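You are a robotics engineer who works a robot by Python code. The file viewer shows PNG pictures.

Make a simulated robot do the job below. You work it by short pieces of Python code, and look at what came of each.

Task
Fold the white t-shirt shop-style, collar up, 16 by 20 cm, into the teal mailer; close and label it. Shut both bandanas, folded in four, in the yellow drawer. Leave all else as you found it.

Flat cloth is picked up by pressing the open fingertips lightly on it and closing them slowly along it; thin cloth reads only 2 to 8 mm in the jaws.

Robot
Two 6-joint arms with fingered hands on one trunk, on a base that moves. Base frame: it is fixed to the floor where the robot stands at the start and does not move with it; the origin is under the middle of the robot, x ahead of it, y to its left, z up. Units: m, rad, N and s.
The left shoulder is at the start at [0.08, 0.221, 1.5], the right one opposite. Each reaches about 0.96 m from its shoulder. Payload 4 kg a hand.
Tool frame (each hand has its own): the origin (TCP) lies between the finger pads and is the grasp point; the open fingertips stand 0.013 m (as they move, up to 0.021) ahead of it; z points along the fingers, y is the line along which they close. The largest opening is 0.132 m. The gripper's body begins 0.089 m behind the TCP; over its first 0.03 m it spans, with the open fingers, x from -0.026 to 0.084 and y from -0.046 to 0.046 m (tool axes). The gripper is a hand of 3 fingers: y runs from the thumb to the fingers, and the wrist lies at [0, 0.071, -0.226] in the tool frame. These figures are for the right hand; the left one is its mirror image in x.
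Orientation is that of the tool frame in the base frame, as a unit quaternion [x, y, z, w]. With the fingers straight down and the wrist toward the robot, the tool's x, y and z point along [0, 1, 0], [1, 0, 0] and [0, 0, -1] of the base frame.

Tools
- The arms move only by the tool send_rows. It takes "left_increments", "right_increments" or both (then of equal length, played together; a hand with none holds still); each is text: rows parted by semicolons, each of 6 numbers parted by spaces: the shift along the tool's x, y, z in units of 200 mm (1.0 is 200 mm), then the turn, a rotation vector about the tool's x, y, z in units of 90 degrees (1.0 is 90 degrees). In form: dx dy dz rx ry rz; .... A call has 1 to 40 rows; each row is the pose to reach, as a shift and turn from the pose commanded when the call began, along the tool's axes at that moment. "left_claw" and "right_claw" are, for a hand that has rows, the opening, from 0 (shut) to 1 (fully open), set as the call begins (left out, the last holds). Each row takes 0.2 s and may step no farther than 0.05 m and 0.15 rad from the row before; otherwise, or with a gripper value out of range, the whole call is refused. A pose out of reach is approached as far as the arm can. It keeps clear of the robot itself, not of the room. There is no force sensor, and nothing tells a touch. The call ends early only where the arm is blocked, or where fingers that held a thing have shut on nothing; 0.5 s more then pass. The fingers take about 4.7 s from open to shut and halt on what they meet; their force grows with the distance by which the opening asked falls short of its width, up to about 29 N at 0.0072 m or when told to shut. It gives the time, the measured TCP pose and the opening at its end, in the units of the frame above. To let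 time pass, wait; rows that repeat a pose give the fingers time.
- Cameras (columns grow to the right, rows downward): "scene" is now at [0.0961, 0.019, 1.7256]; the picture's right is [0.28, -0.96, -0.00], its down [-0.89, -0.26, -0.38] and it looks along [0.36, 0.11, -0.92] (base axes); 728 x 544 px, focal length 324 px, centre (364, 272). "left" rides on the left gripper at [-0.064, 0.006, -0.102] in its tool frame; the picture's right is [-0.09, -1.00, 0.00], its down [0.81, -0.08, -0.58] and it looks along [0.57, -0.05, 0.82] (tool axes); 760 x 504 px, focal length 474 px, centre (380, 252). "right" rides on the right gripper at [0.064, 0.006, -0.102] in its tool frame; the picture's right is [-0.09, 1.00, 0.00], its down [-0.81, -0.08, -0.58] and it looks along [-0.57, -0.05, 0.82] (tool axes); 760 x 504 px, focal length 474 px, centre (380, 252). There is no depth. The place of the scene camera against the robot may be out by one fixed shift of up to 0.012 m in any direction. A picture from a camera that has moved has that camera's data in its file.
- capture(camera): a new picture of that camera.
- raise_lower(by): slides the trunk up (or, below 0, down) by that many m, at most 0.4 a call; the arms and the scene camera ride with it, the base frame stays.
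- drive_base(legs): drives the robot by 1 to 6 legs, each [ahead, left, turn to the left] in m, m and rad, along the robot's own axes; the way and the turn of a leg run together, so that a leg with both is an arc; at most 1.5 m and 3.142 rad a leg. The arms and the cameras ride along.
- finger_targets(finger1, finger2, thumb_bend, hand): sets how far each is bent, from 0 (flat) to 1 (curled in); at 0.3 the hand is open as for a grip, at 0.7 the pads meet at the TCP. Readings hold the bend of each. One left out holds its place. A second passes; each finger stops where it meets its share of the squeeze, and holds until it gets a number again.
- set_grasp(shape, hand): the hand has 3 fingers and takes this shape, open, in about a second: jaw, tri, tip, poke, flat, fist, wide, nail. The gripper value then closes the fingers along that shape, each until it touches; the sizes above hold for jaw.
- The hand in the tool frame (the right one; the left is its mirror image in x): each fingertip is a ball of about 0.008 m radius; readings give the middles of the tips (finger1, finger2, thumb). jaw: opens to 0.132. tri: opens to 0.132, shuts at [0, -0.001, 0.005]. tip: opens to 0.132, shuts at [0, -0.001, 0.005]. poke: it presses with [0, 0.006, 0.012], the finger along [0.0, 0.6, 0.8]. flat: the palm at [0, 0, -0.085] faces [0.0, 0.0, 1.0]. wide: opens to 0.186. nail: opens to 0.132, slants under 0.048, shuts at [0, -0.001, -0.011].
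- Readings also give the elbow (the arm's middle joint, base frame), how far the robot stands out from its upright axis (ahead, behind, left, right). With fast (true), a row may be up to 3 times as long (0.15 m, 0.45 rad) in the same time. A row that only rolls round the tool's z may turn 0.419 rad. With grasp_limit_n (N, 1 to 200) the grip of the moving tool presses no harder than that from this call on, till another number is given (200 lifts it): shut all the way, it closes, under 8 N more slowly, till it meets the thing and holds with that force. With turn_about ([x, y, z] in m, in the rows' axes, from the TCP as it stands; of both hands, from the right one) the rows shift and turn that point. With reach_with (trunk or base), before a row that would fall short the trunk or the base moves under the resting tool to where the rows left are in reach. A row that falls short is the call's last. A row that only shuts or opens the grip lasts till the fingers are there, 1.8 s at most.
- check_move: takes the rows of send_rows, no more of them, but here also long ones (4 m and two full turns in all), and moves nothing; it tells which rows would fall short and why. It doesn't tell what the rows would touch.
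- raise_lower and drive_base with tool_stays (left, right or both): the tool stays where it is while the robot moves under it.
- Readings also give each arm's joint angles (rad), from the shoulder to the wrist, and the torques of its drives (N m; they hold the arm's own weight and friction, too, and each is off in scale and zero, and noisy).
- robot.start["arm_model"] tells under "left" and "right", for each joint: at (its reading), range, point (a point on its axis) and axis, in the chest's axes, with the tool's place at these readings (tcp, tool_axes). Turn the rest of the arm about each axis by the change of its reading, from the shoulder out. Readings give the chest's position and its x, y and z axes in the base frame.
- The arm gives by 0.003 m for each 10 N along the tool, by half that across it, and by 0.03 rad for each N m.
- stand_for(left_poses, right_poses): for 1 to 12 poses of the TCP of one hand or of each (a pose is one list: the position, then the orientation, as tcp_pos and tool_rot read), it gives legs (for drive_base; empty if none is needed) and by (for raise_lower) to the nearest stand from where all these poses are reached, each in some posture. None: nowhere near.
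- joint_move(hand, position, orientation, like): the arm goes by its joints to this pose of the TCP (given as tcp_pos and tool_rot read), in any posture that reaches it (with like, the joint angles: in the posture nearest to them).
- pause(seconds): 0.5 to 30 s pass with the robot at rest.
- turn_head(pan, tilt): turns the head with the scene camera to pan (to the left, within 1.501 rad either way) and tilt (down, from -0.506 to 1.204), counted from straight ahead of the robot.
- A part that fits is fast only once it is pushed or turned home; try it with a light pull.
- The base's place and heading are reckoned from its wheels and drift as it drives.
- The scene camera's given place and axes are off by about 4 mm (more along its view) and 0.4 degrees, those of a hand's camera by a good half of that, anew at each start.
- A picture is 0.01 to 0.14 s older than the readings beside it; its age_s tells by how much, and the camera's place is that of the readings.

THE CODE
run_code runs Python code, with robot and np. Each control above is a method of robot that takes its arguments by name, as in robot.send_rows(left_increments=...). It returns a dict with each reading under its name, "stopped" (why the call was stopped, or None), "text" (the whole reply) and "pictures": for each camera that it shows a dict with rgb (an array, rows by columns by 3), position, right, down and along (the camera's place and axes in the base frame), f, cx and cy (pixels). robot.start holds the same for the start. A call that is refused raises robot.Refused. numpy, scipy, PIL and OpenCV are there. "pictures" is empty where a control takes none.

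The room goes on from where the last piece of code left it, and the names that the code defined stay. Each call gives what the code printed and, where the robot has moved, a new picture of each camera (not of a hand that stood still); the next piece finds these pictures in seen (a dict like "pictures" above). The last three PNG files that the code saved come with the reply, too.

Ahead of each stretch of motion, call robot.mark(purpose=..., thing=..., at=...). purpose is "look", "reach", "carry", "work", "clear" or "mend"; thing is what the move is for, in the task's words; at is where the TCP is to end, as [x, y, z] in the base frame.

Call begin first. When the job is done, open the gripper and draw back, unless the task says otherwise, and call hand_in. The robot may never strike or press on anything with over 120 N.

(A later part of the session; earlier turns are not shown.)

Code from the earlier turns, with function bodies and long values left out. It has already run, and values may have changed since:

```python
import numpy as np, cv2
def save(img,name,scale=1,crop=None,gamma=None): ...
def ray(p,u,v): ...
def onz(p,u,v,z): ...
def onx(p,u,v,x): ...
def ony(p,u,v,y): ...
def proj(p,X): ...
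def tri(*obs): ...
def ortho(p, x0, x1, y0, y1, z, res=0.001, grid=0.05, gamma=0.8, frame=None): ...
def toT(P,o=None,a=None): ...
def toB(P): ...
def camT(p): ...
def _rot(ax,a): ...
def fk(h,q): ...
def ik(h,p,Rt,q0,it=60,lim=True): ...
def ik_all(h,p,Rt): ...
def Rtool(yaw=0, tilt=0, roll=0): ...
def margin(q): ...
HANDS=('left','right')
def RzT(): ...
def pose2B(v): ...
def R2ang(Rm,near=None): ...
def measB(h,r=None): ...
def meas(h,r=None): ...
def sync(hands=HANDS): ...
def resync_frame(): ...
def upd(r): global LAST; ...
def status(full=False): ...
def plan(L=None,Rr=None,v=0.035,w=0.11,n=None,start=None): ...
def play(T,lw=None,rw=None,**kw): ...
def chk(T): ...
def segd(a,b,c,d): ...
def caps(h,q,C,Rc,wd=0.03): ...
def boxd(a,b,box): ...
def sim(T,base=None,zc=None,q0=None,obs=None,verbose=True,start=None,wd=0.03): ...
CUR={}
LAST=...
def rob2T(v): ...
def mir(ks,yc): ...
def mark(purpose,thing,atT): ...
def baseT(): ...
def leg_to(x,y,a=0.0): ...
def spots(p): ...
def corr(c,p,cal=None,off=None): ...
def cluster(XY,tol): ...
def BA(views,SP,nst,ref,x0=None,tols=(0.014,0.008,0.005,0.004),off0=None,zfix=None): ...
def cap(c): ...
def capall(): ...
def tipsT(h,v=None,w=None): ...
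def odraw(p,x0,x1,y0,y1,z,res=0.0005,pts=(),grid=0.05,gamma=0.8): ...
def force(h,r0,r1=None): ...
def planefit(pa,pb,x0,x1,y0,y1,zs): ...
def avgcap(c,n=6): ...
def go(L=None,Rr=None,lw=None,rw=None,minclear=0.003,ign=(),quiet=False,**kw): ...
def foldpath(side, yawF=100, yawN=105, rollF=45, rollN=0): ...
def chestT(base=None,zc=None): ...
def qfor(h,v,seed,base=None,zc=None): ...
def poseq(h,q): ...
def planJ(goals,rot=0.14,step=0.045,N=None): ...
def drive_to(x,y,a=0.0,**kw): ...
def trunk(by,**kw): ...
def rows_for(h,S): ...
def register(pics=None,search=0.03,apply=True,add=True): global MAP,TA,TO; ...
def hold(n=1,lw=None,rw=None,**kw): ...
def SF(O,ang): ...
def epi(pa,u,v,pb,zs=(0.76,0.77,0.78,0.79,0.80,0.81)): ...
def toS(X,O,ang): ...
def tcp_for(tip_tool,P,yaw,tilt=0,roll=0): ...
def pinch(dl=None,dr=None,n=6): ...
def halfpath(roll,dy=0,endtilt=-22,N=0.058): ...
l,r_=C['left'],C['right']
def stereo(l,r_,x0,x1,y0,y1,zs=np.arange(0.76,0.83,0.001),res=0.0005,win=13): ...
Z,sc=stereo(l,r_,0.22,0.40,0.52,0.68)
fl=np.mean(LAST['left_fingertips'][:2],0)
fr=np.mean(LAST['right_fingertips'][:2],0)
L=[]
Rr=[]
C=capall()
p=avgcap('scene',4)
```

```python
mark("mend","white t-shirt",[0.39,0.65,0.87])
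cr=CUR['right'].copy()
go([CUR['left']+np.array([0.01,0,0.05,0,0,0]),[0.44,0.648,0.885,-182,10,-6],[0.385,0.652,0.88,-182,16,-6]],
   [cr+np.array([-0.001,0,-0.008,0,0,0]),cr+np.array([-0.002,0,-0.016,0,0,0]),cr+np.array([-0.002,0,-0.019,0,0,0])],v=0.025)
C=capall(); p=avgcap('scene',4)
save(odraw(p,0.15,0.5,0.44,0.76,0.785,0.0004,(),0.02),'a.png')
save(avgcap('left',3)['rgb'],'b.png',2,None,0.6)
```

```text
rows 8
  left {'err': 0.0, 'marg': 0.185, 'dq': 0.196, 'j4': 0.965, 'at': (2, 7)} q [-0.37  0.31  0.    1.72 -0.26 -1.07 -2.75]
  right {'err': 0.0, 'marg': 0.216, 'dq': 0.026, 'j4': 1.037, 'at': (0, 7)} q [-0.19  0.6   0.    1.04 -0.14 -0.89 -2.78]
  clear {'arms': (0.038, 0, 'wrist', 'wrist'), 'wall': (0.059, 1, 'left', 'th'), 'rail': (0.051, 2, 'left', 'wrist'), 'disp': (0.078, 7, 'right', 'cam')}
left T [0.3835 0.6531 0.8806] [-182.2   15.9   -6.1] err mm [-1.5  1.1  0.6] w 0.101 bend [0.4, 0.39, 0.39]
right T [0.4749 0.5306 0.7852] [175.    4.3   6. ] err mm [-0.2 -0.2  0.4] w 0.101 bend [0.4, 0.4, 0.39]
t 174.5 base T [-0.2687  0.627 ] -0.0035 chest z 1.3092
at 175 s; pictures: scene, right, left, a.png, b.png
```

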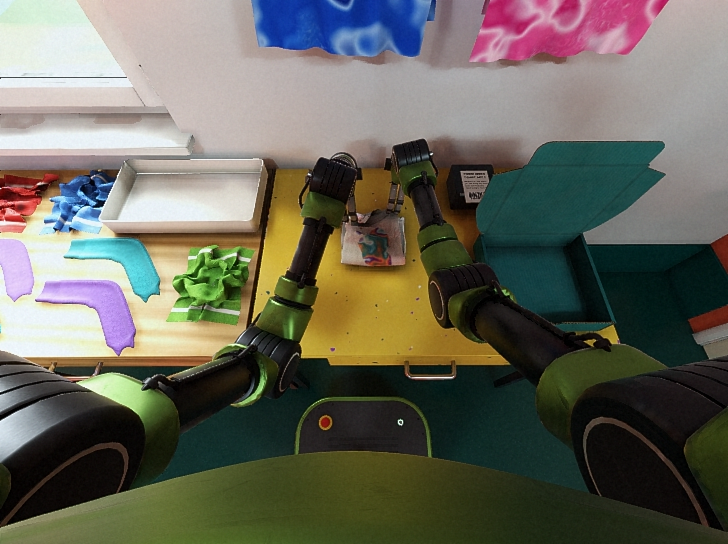

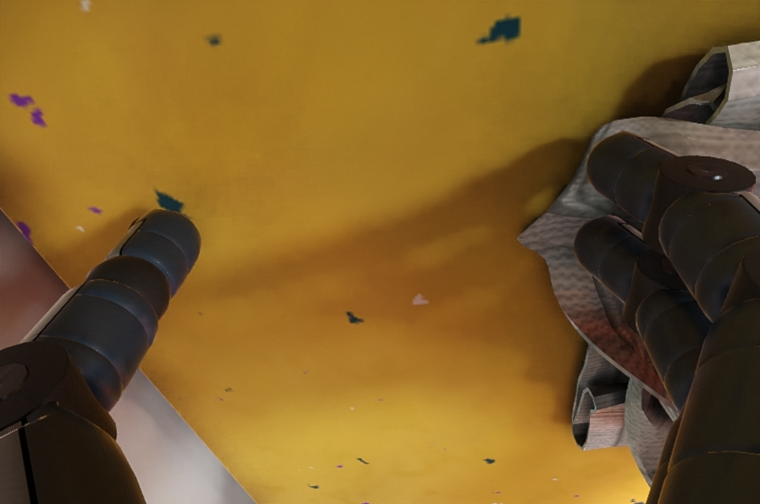

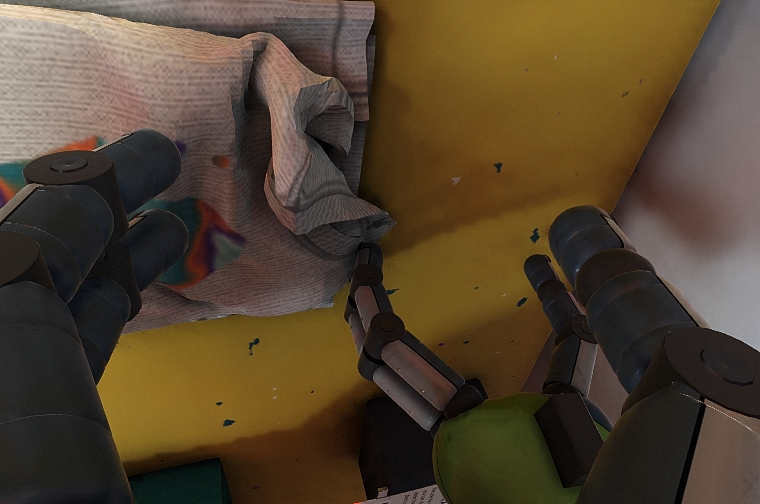

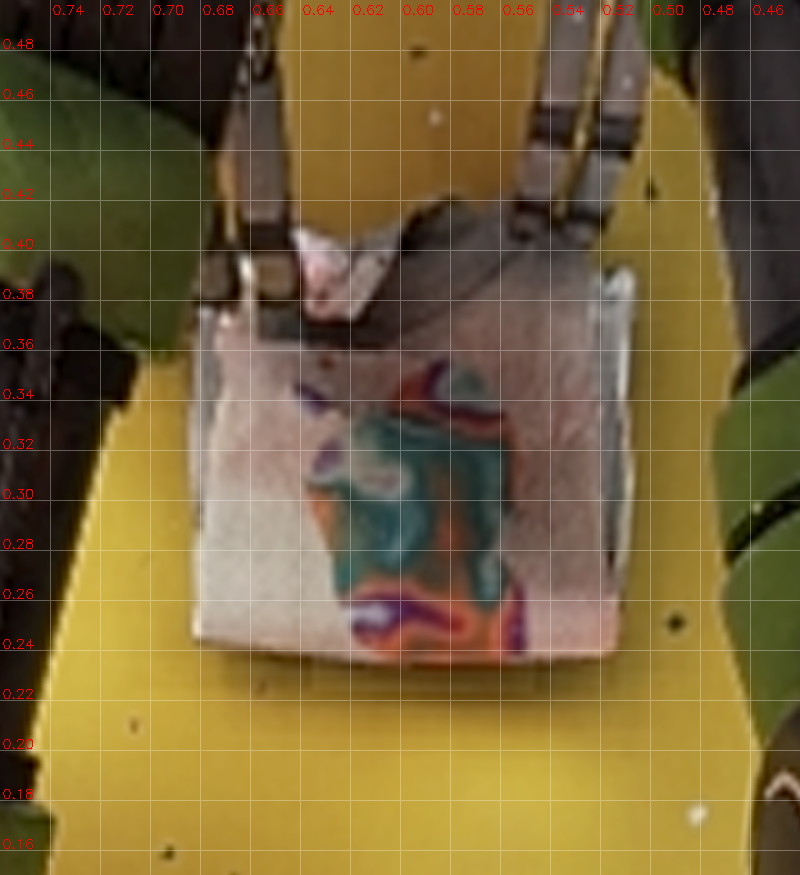

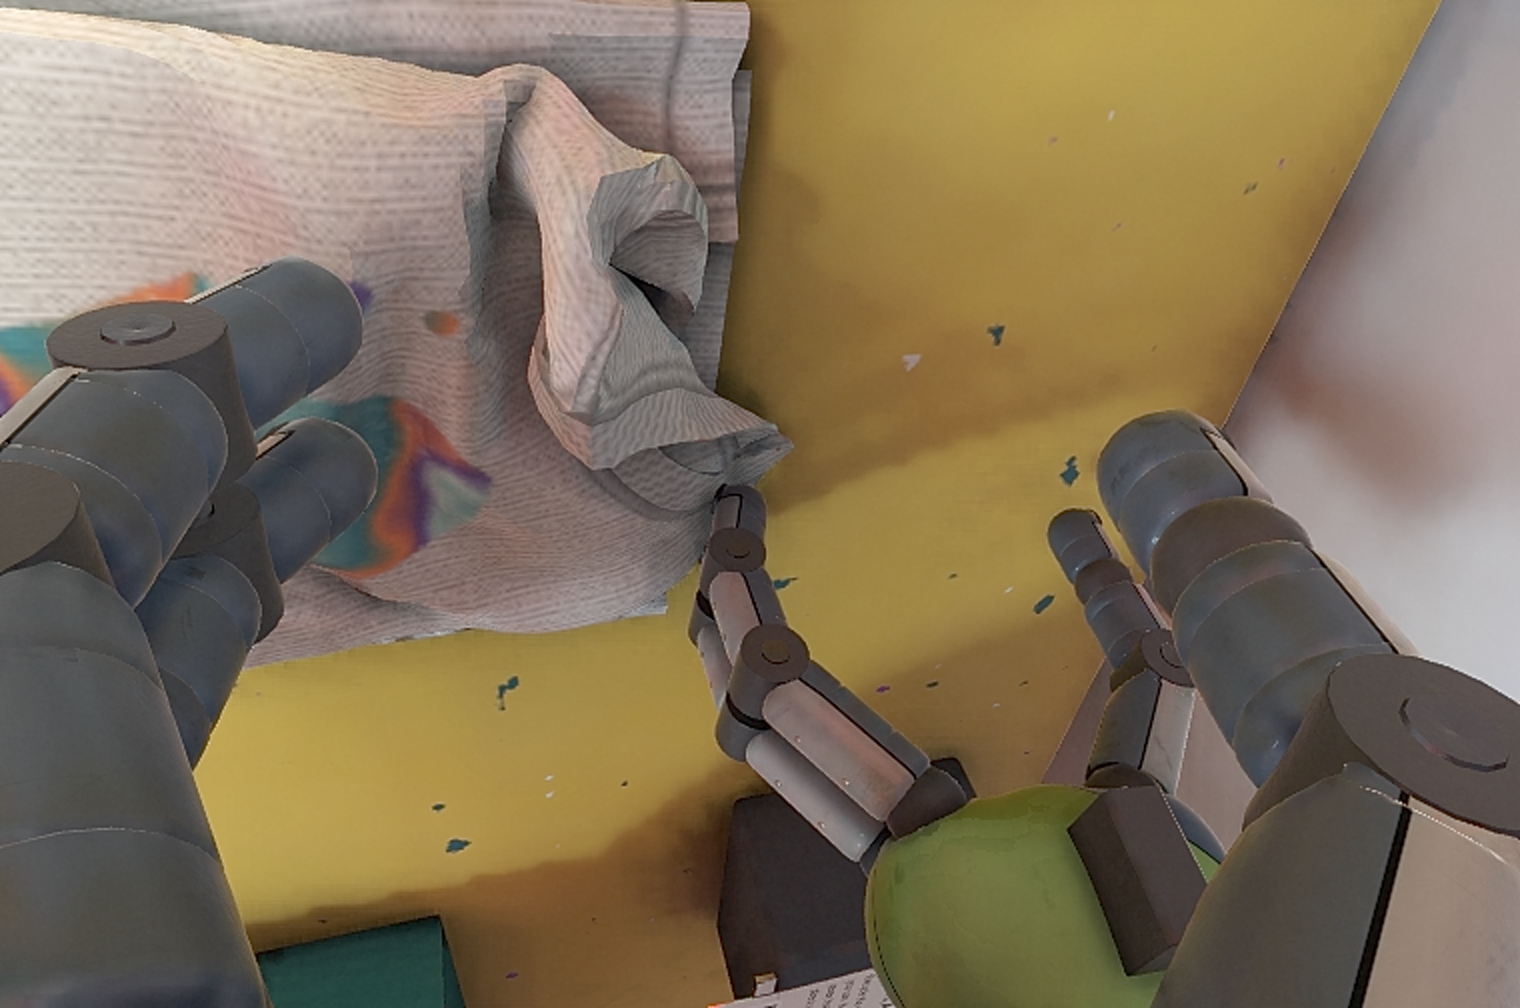

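```python
l=C['left']
save(p['rgb'],'a.png',14,(335,195,415,275),0.8)
for uv in((297,233),(300,95),(335,82),(275,190),(262,35)):
    print(uv); epi(l,*uv,p,zs=(0.79,0.81,0.83,0.85))
save(avgcap('right',3)['rgb'],'b.png',4,(500,250,760,504),0.6)
```

```text
(297, 233)
0.79 [0.3746 0.5804] [377.9224 220.9016]
0.81 [0.3722 0.5967] [372.2833 217.3383]
0.83 [0.3698 0.6131] [366.3991 213.6202]
0.85 [0.3674 0.6294] [360.2535 209.7368]
(300, 95)
0.79 [0.3777 0.6507] [352.8692 220.1747]
0.81 [0.375  0.6594] [349.4916 216.6807]
0.83 [0.3723 0.6681] [345.9663 213.0341]
0.85 [0.3696 0.6768] [342.2836 209.2247]
(335, 82)
0.79 [0.3918 0.6557] [351.149  216.1266]
0.81 [0.3875 0.6638] [347.9465 213.0168]
0.83 [0.3833 0.672 ] [344.5997 209.7669]
0.85 [0.379  0.6801] [341.0989 206.3673]
(275, 190)
0.79 [0.3654 0.6066] [368.6183 223.6658]
0.81 [0.364  0.6201] [363.797 219.837]
0.83 [0.3626 0.6336] [358.7706 215.8453]
0.85 [0.3613 0.6471] [353.5256 211.6801]
(262, 35)
0.79 [0.3647 0.6734] [344.7127 224.0751]
0.81 [0.3634 0.6796] [342.0532 220.2068]
0.83 [0.3621 0.6859] [339.281  216.1743]
0.85 [0.3608 0.6921] [336.3886 211.9672]
at 175 s; pictures: a.png, b.png
```

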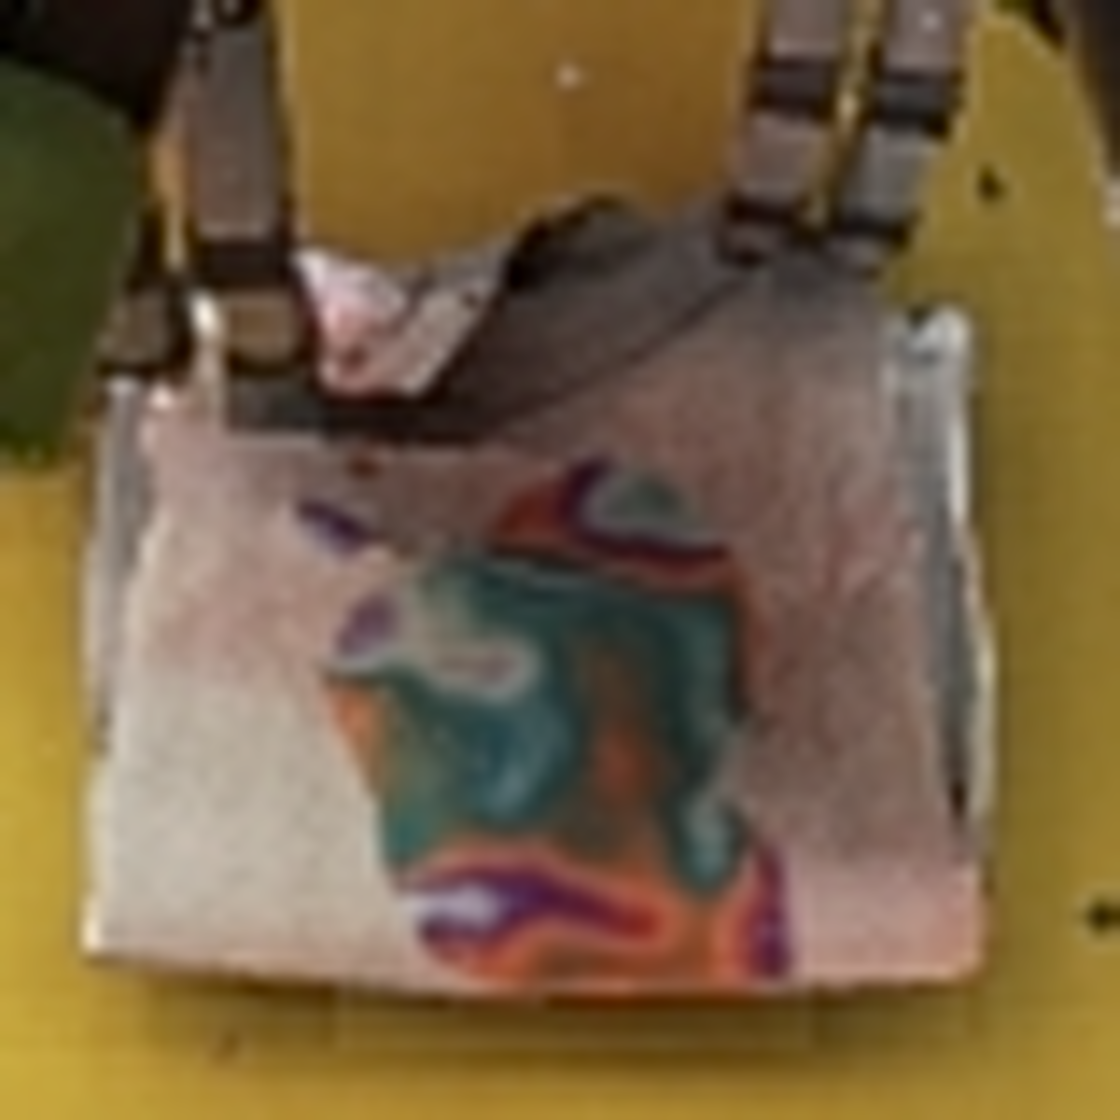

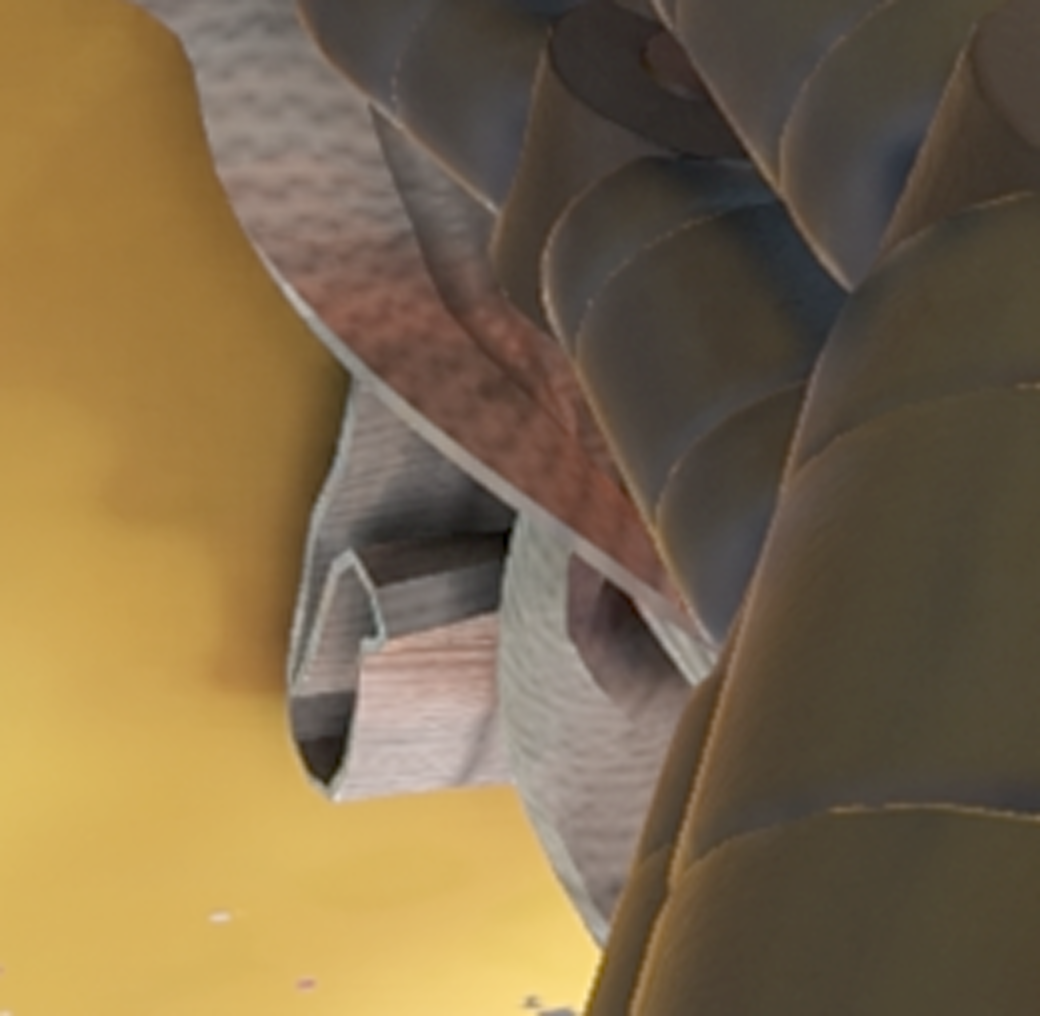

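```python
go([[0.380,0.645,0.86,-182,8,-8],[0.378,0.636,0.838,-182,2,-10]],None,lw=0.045,n=[5,5])
go([[0.378,0.633,0.806,-182,0,-10]],None,v=0.012,quiet=True)
C=capall(); save(C['left']['rgb'],'a.png',1.5,None,0.6)
```

```text
rows 10
  left {'err': 0.0, 'marg': 0.231, 'dq': 0.025, 'j4': 1.521, 'at': (9, 7)} q [-0.33  0.4   0.    1.52 -0.08 -1.17 -2.77]
  clear {'arms': (0.057, 8, 'neck', 'wrist'), 'wall': (0.077, 9, 'right', 'th'), 'disp': (0.075, 0, 'right', 'cam')}
left T [0.3763 0.6367 0.839 ] [-181.8    2.2  -10. ] err mm [-1.7  0.7  1. ] w 0.0444 bend [0.57, 0.57, 0.56]
right T [0.475  0.5305 0.7852] [175.    4.3   6. ] err mm [-0.1 -0.2  0.4] w 0.101 bend [0.4, 0.4, 0.39]
t 177.0 base T [-0.2687  0.627 ] -0.0035 chest z 1.3092
left T [0.3768 0.6336 0.807 ] [-182.1    0.2  -10. ] err mm [-1.2  0.6  1. ] w 0.0444 bend [0.57, 0.57, 0.56]
right T [0.475  0.5305 0.7852] [175.    4.3   6. ] err mm [-0.1 -0.2  0.4] w 0.101 bend [0.4, 0.4, 0.39]
t 178.4 base T [-0.2687  0.627 ] -0.0035 chest z 1.3092
at 178 s; pictures: scene, left, a.png
```

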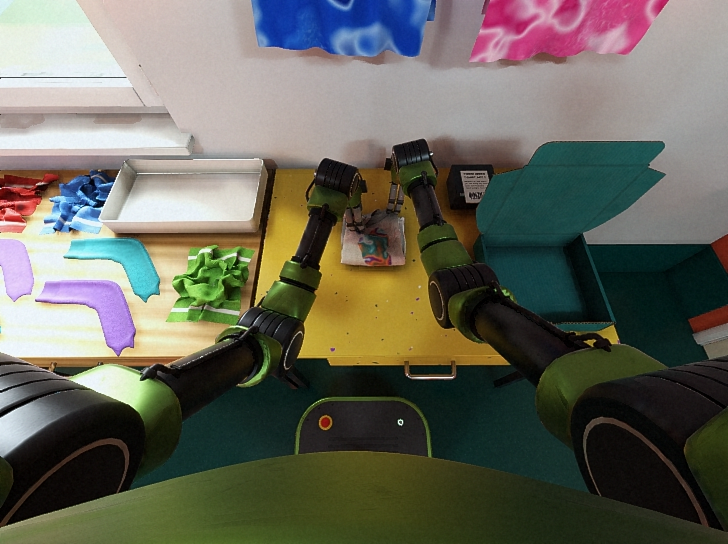

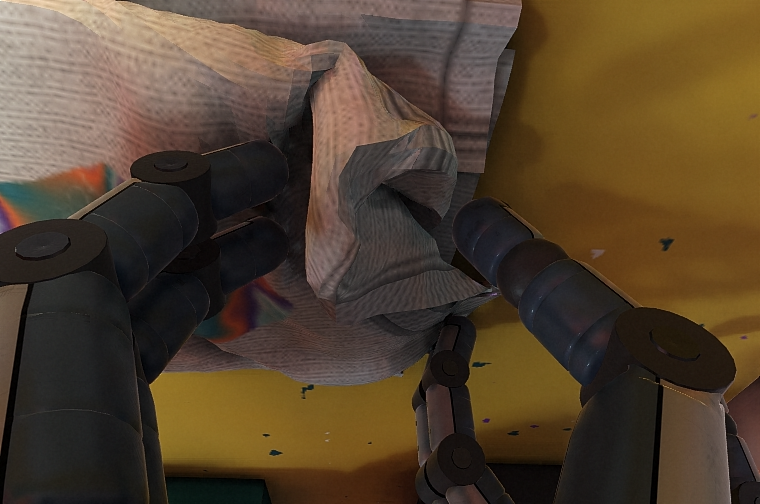

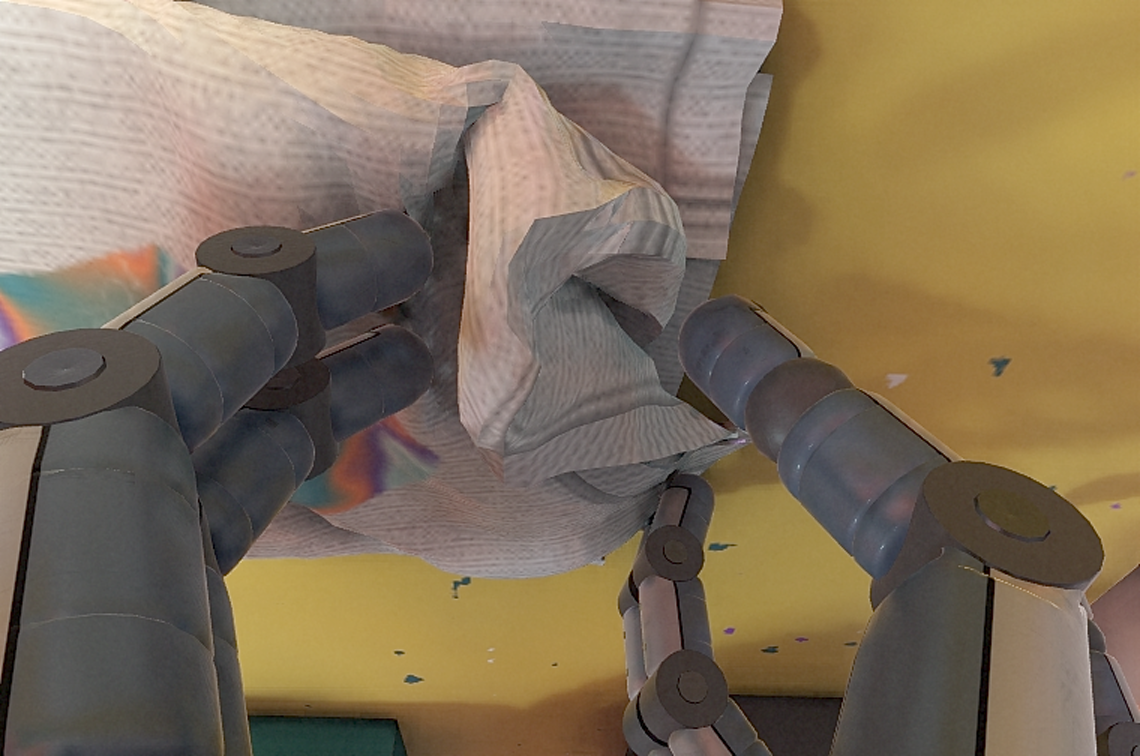

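```python
fl=np.mean(LAST['left_fingertips'][:2],0); print(tipsT('left'))
L=[tcp_for(fl,P,-182,t,-7) for P,t in(([0.365,0.634,0.803],4),([0.385,0.636,0.801],7),([0.402,0.638,0.792],8),([0.408,0.639,0.779],8))]
go(L,None,v=0.009)
C=capall(); p=avgcap('scene',4)
save(odraw(p,0.15,0.5,0.44,0.76,0.785,0.0004,(),0.02),'a.png')
save(C['left']['rgb'],'b.png',1.5,None,0.6)
```

```text
[[0.3473 0.646  0.7992]
 [0.3472 0.6223 0.8034]
 [0.4091 0.6302 0.8033]]
rows 9
  left {'err': 0.0, 'marg': 0.24, 'dq': 0.043, 'j4': 1.222, 'at': (0, 7)} q [-0.33  0.48  0.    1.22 -0.19 -0.88 -2.74]
  clear {'arms': (0.05, 8, 'wrist', 'wrist'), 'wall': (0.078, 8, 'right', 'th'), 'disp': (0.075, 0, 'right', 'cam')}
left T [0.4351 0.6388 0.7899] [-182.2    7.9   -7. ] err mm [-1.4  0.1  1.3] w 0.0446 bend [0.57, 0.57, 0.56]
right T [0.4748 0.5305 0.7852] [175.    4.3   6. ] err mm [-0.2 -0.3  0.4] w 0.101 bend [0.4, 0.4, 0.39]
t 180.8 base T [-0.2687  0.627 ] -0.0035 chest z 1.3092
at 185 s; pictures: scene, left, a.png, b.png
```

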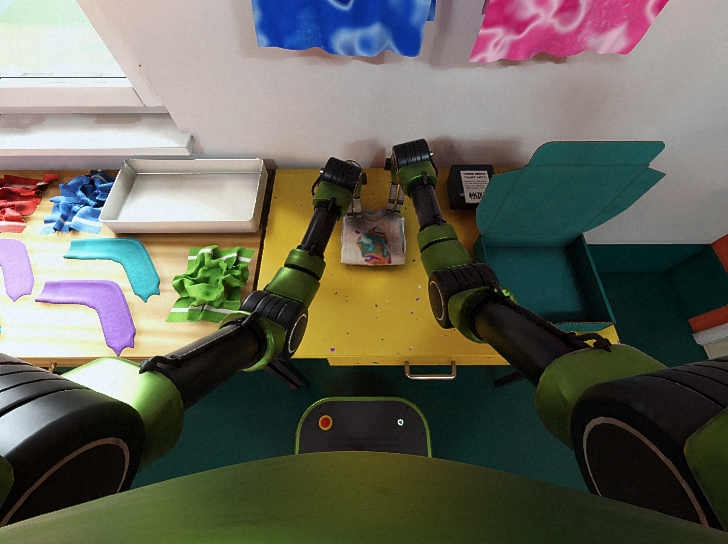

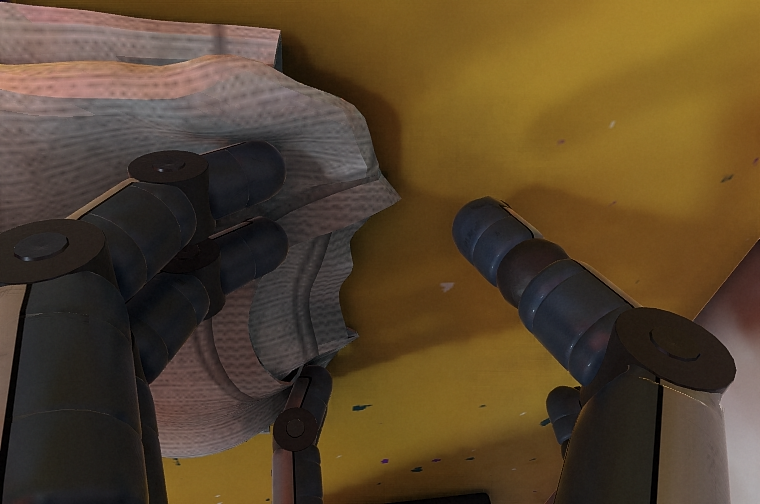

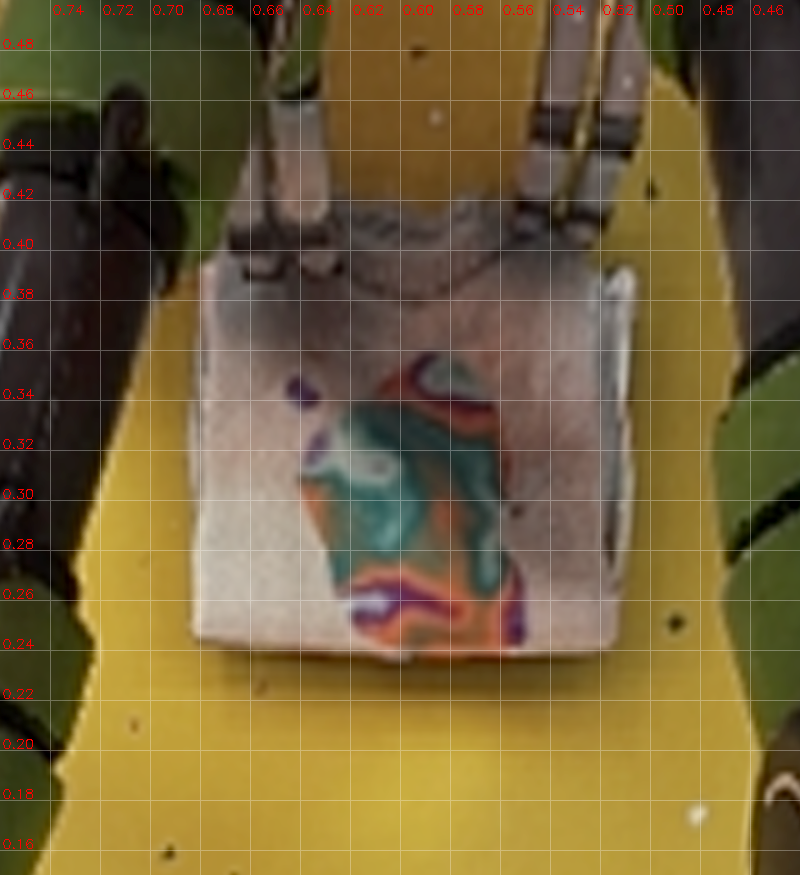

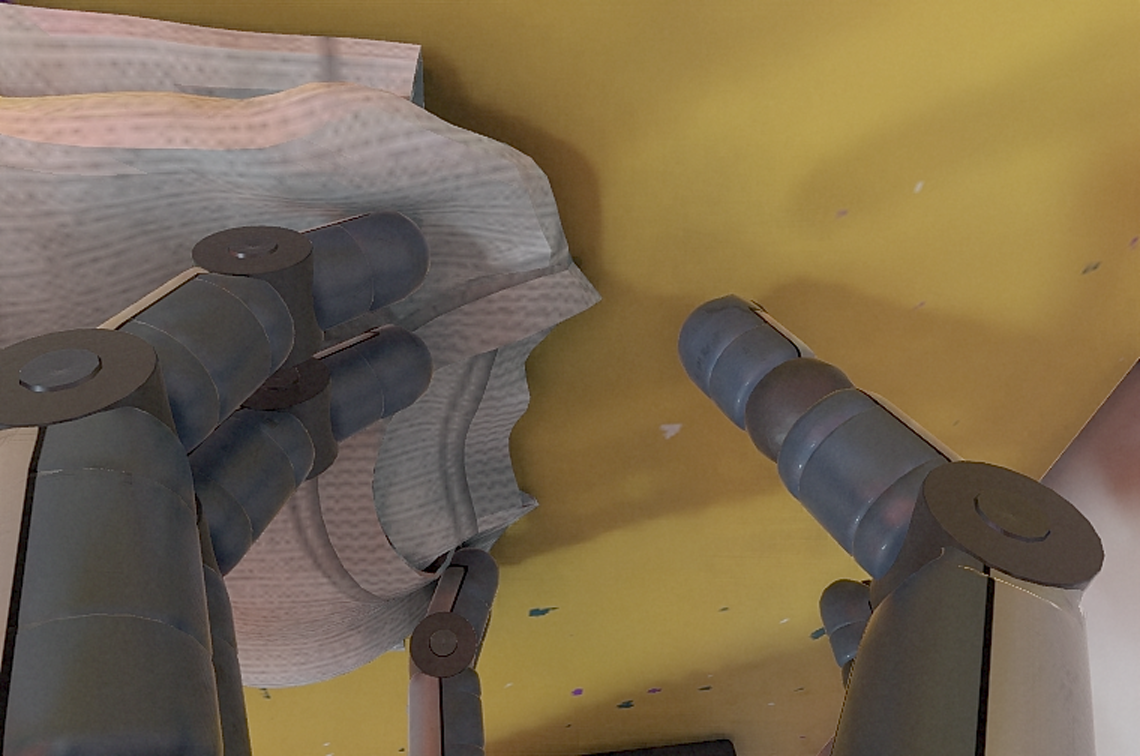

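```python
mark("clear","white t-shirt",[0.37,0.66,0.85])
go([CUR['left']+np.array([0,0,0.035,0,0,0]),[0.365,0.665,0.855,-182,0,-5]],[CUR['right']+np.array([0,0,0.035,0,0,0]),[0.36,0.525,0.855,176,0,5]],v=[0.015,0.03],lw=0.055,rw=0.055)
C=capall(); p=avgcap('scene',4)
save(odraw(p,0.15,0.5,0.44,0.76,0.78,0.0004,(),0.02),'a.png')
save(np.hstack([odraw(C['left'],0.2,0.47,0.48,0.72,0.78,0.00035,(),0.02,0.7),odraw(C['right'],0.2,0.47,0.48,0.72,0.78,0.00035,(),0.02,0.7)]),'b.png')
```

```text
rows 8
  left {'err': 0.0, 'marg': 0.169, 'dq': 0.088, 'j4': 1.246, 'at': (7, 7)} q [-0.32  0.39  0.    1.6  -0.12 -1.3  -2.83]
  right {'err': 0.0, 'marg': 0.166, 'dq': 0.147, 'j4': 1.064, 'at': (7, 7)} q [-0.22  0.35  0.    1.67 -0.12 -1.33 -2.84]
  clear {'arms': (0.048, 4, 'wrist', 'wrist')}
left T [0.3633 0.6655 0.8558] [-181.8    0.2   -5.2] err mm [-1.7  0.5  0.8] w 0.0547 bend [0.53, 0.53, 0.54]
right T [0.3598 0.5247 0.855 ] [175.8   0.    4.7] err mm [-0.2 -0.3  0. ] w 0.0545 bend [0.54, 0.54, 0.53]
t 187.0 base T [-0.2687  0.627 ] -0.0035 chest z 1.3092
at 187 s; pictures: scene, right, left, a.png, b.png
```

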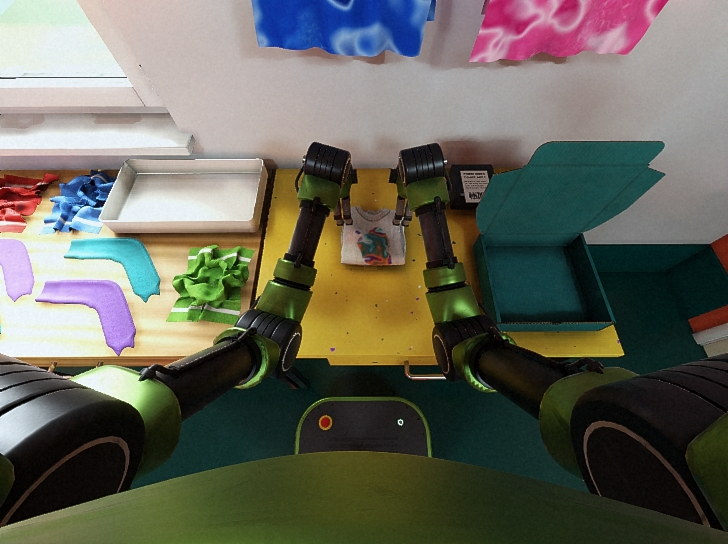

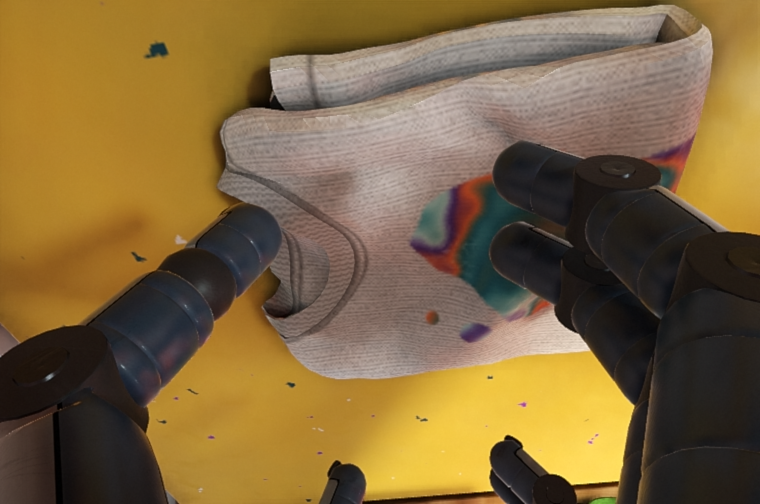

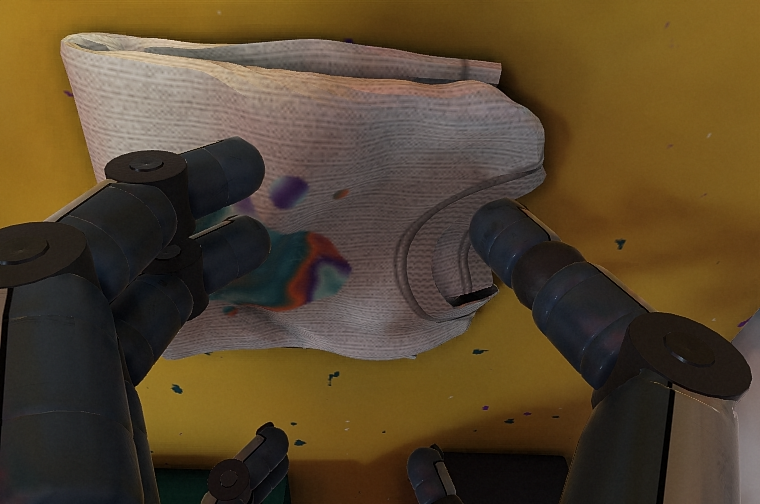

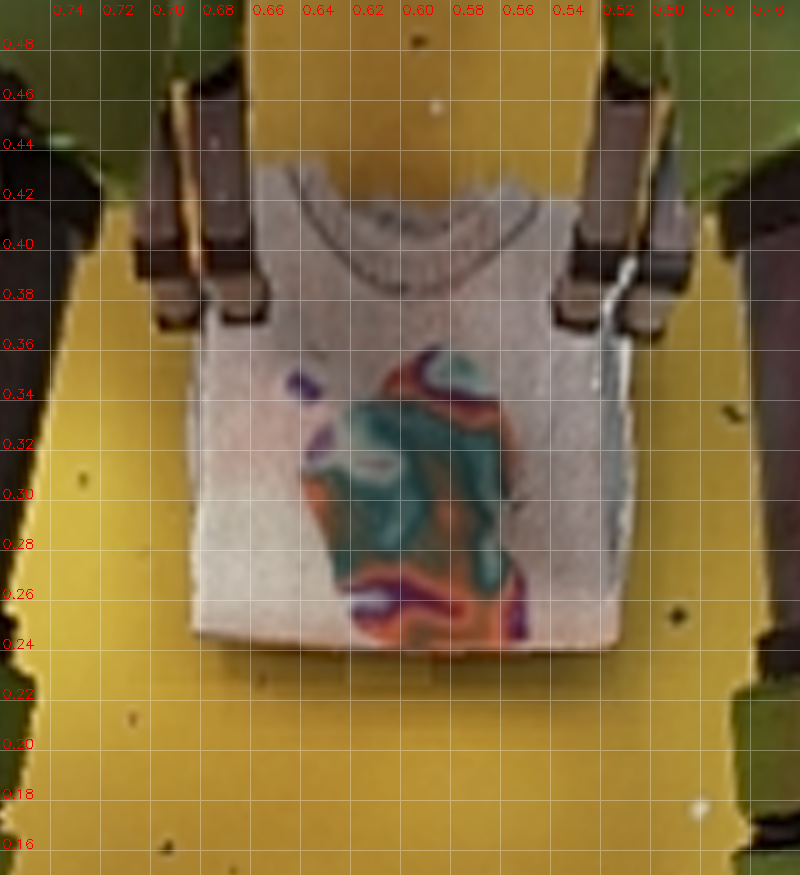

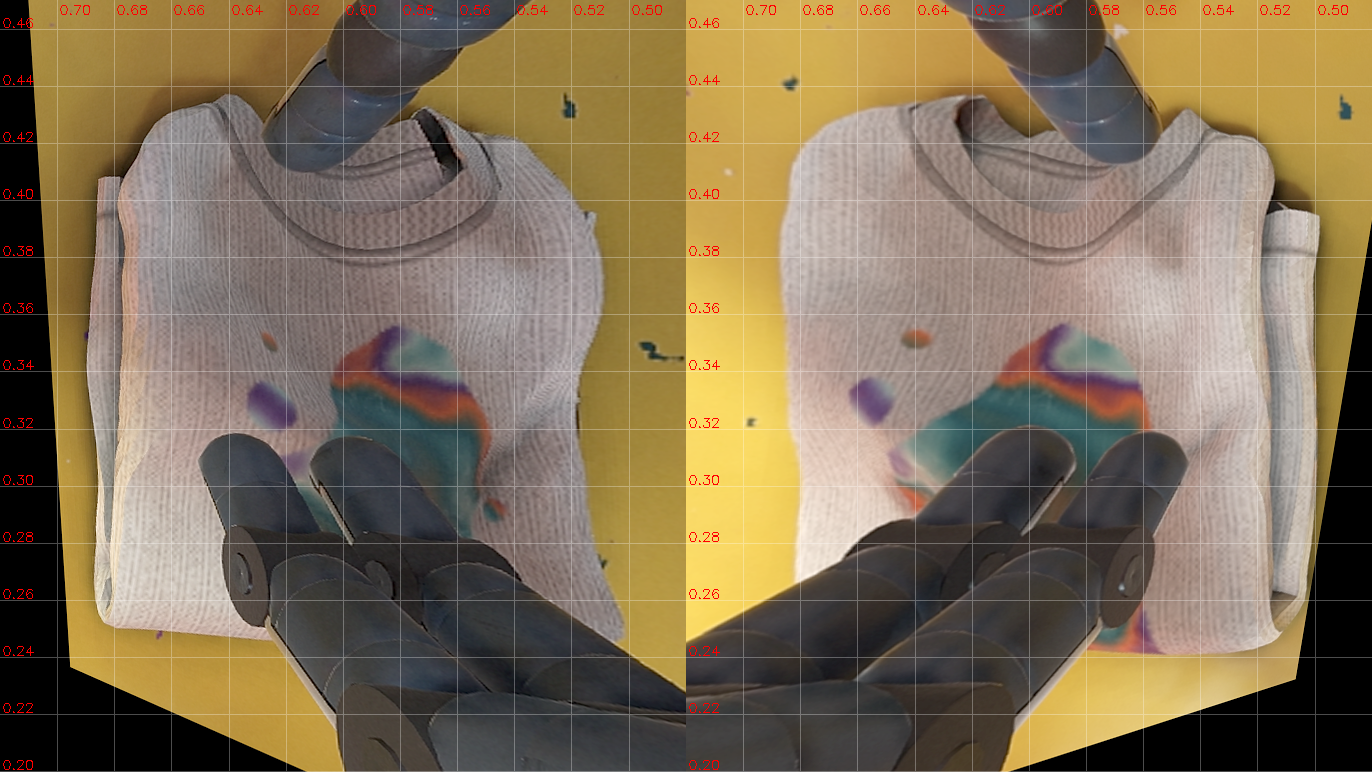

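```python
mark("reach","white t-shirt",[0.36,0.655,0.783])
go([[0.361,0.657,0.815,-182,0,-4],[0.361,0.654,0.7795,-182,0,-3]],[[0.351,0.538,0.815,176,0,4],[0.350,0.541,0.7795,176,0,3]],v=[0.02,0.009],lw=0.045,rw=0.045)
C=capall()
```

```text
rows 8
  left {'err': 0.0, 'marg': 0.177, 'dq': 0.038, 'j4': 1.428, 'at': (0, 7)} q [-0.35  0.36  0.    1.43 -0.19 -1.11 -2.77]
  right {'err': 0.0, 'marg': 0.177, 'dq': 0.036, 'j4': 1.526, 'at': (0, 7)} q [-0.27  0.29  0.    1.53 -0.19 -1.15 -2.77]
  clear {'arms': (0.017, 7, 'wrist', 'wrist')}
left T [0.3595 0.6538 0.7823] [-181.9   -0.1   -3.4] err mm [-1.5 -0.2  2.8] w 0.0456 bend [0.57, 0.57, 0.56]
right T [0.35   0.5408 0.7823] [175.9   0.2   2.9] err mm [ 0.  -0.2  2.8] w 0.0449 bend [0.57, 0.56, 0.56]
t 189.1 base T [-0.2687  0.627 ] -0.0035 chest z 1.3094
at 189 s; pictures: scene, right, left
```

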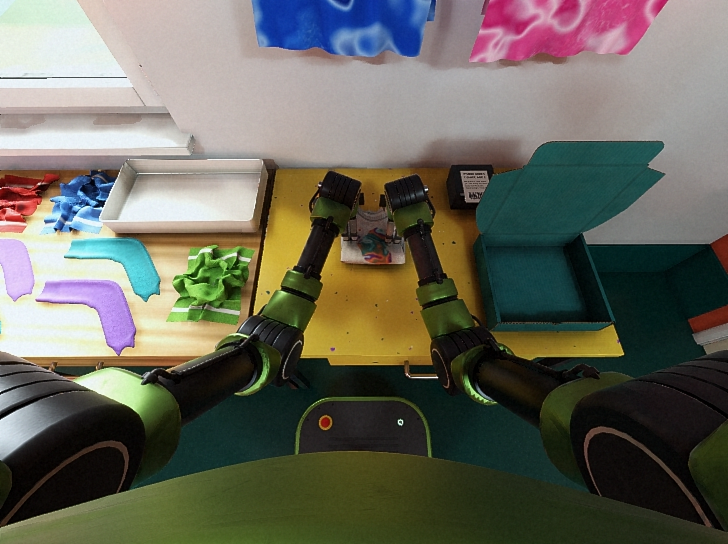

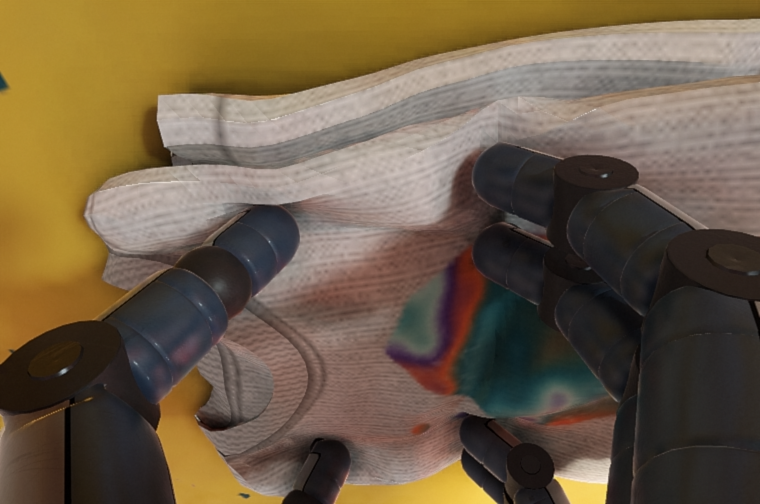

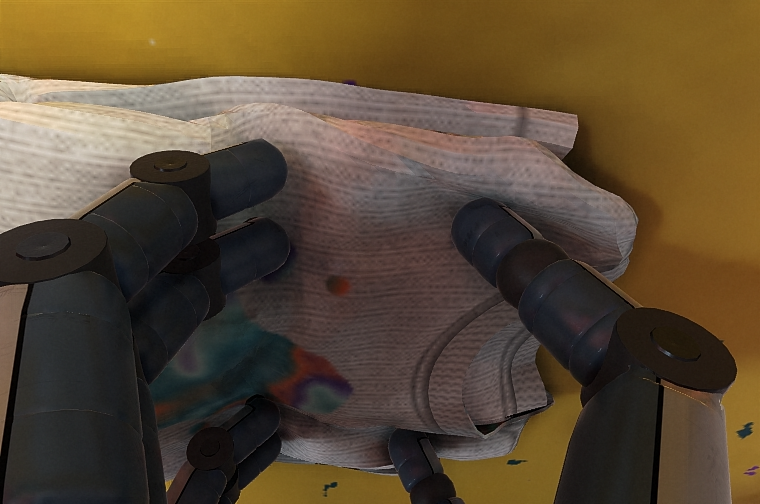

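```python
mark("carry","white t-shirt",[0.34,0.655,0.82])
pinch([0,0,0.0003],[0,0,0.0003],n=8) if False else None
hold(2,lw=0,rw=0)
for h in HANDS:
    t=np.array(LAST[h+'_fingertips']); print(h,'gap mm',np.round((t[:2,1]-t[2,1])*1000,1))
C=capall(); save(np.hstack([C['left']['rgb'],C['right']['rgb']]),'a.png',1,None,0.7)
go([[0.352,0.655,0.82,-182,3,-5]],[[0.341,0.540,0.82,176,3,5]],v=0.012,quiet=True)
```

```text
left T [0.3599 0.6541 0.7827] [-181.9   -0.    -3. ] err mm [-1.1  0.1  3.2] w 0.005 bend [0.69, 0.7, 0.68]
right T [0.3501 0.5416 0.7821] [175.9   0.1   3. ] err mm [0.1 0.6 2.6] w 0.0072 bend [0.72, 0.72, 0.65]
t 192.3 base T [-0.2687  0.627 ] -0.0035 chest z 1.3092
left gap mm [19.8 19.4]
right gap mm [18.5 18.4]
left T [0.3509 0.6555 0.8201] [-182.1    3.    -5.1] err mm [-1.1  0.5  0.1] w 0.0048 bend [0.7, 0.7, 0.68]
right T [0.341  0.5406 0.8201] [176.2   2.9   4.8] err mm [0.  0.6 0.1] w 0.0072 bend [0.72, 0.72, 0.65]
t 196.6 base T [-0.2687  0.627 ] -0.0035 chest z 1.3092
at 197 s; pictures: scene, right, left, a.png
```

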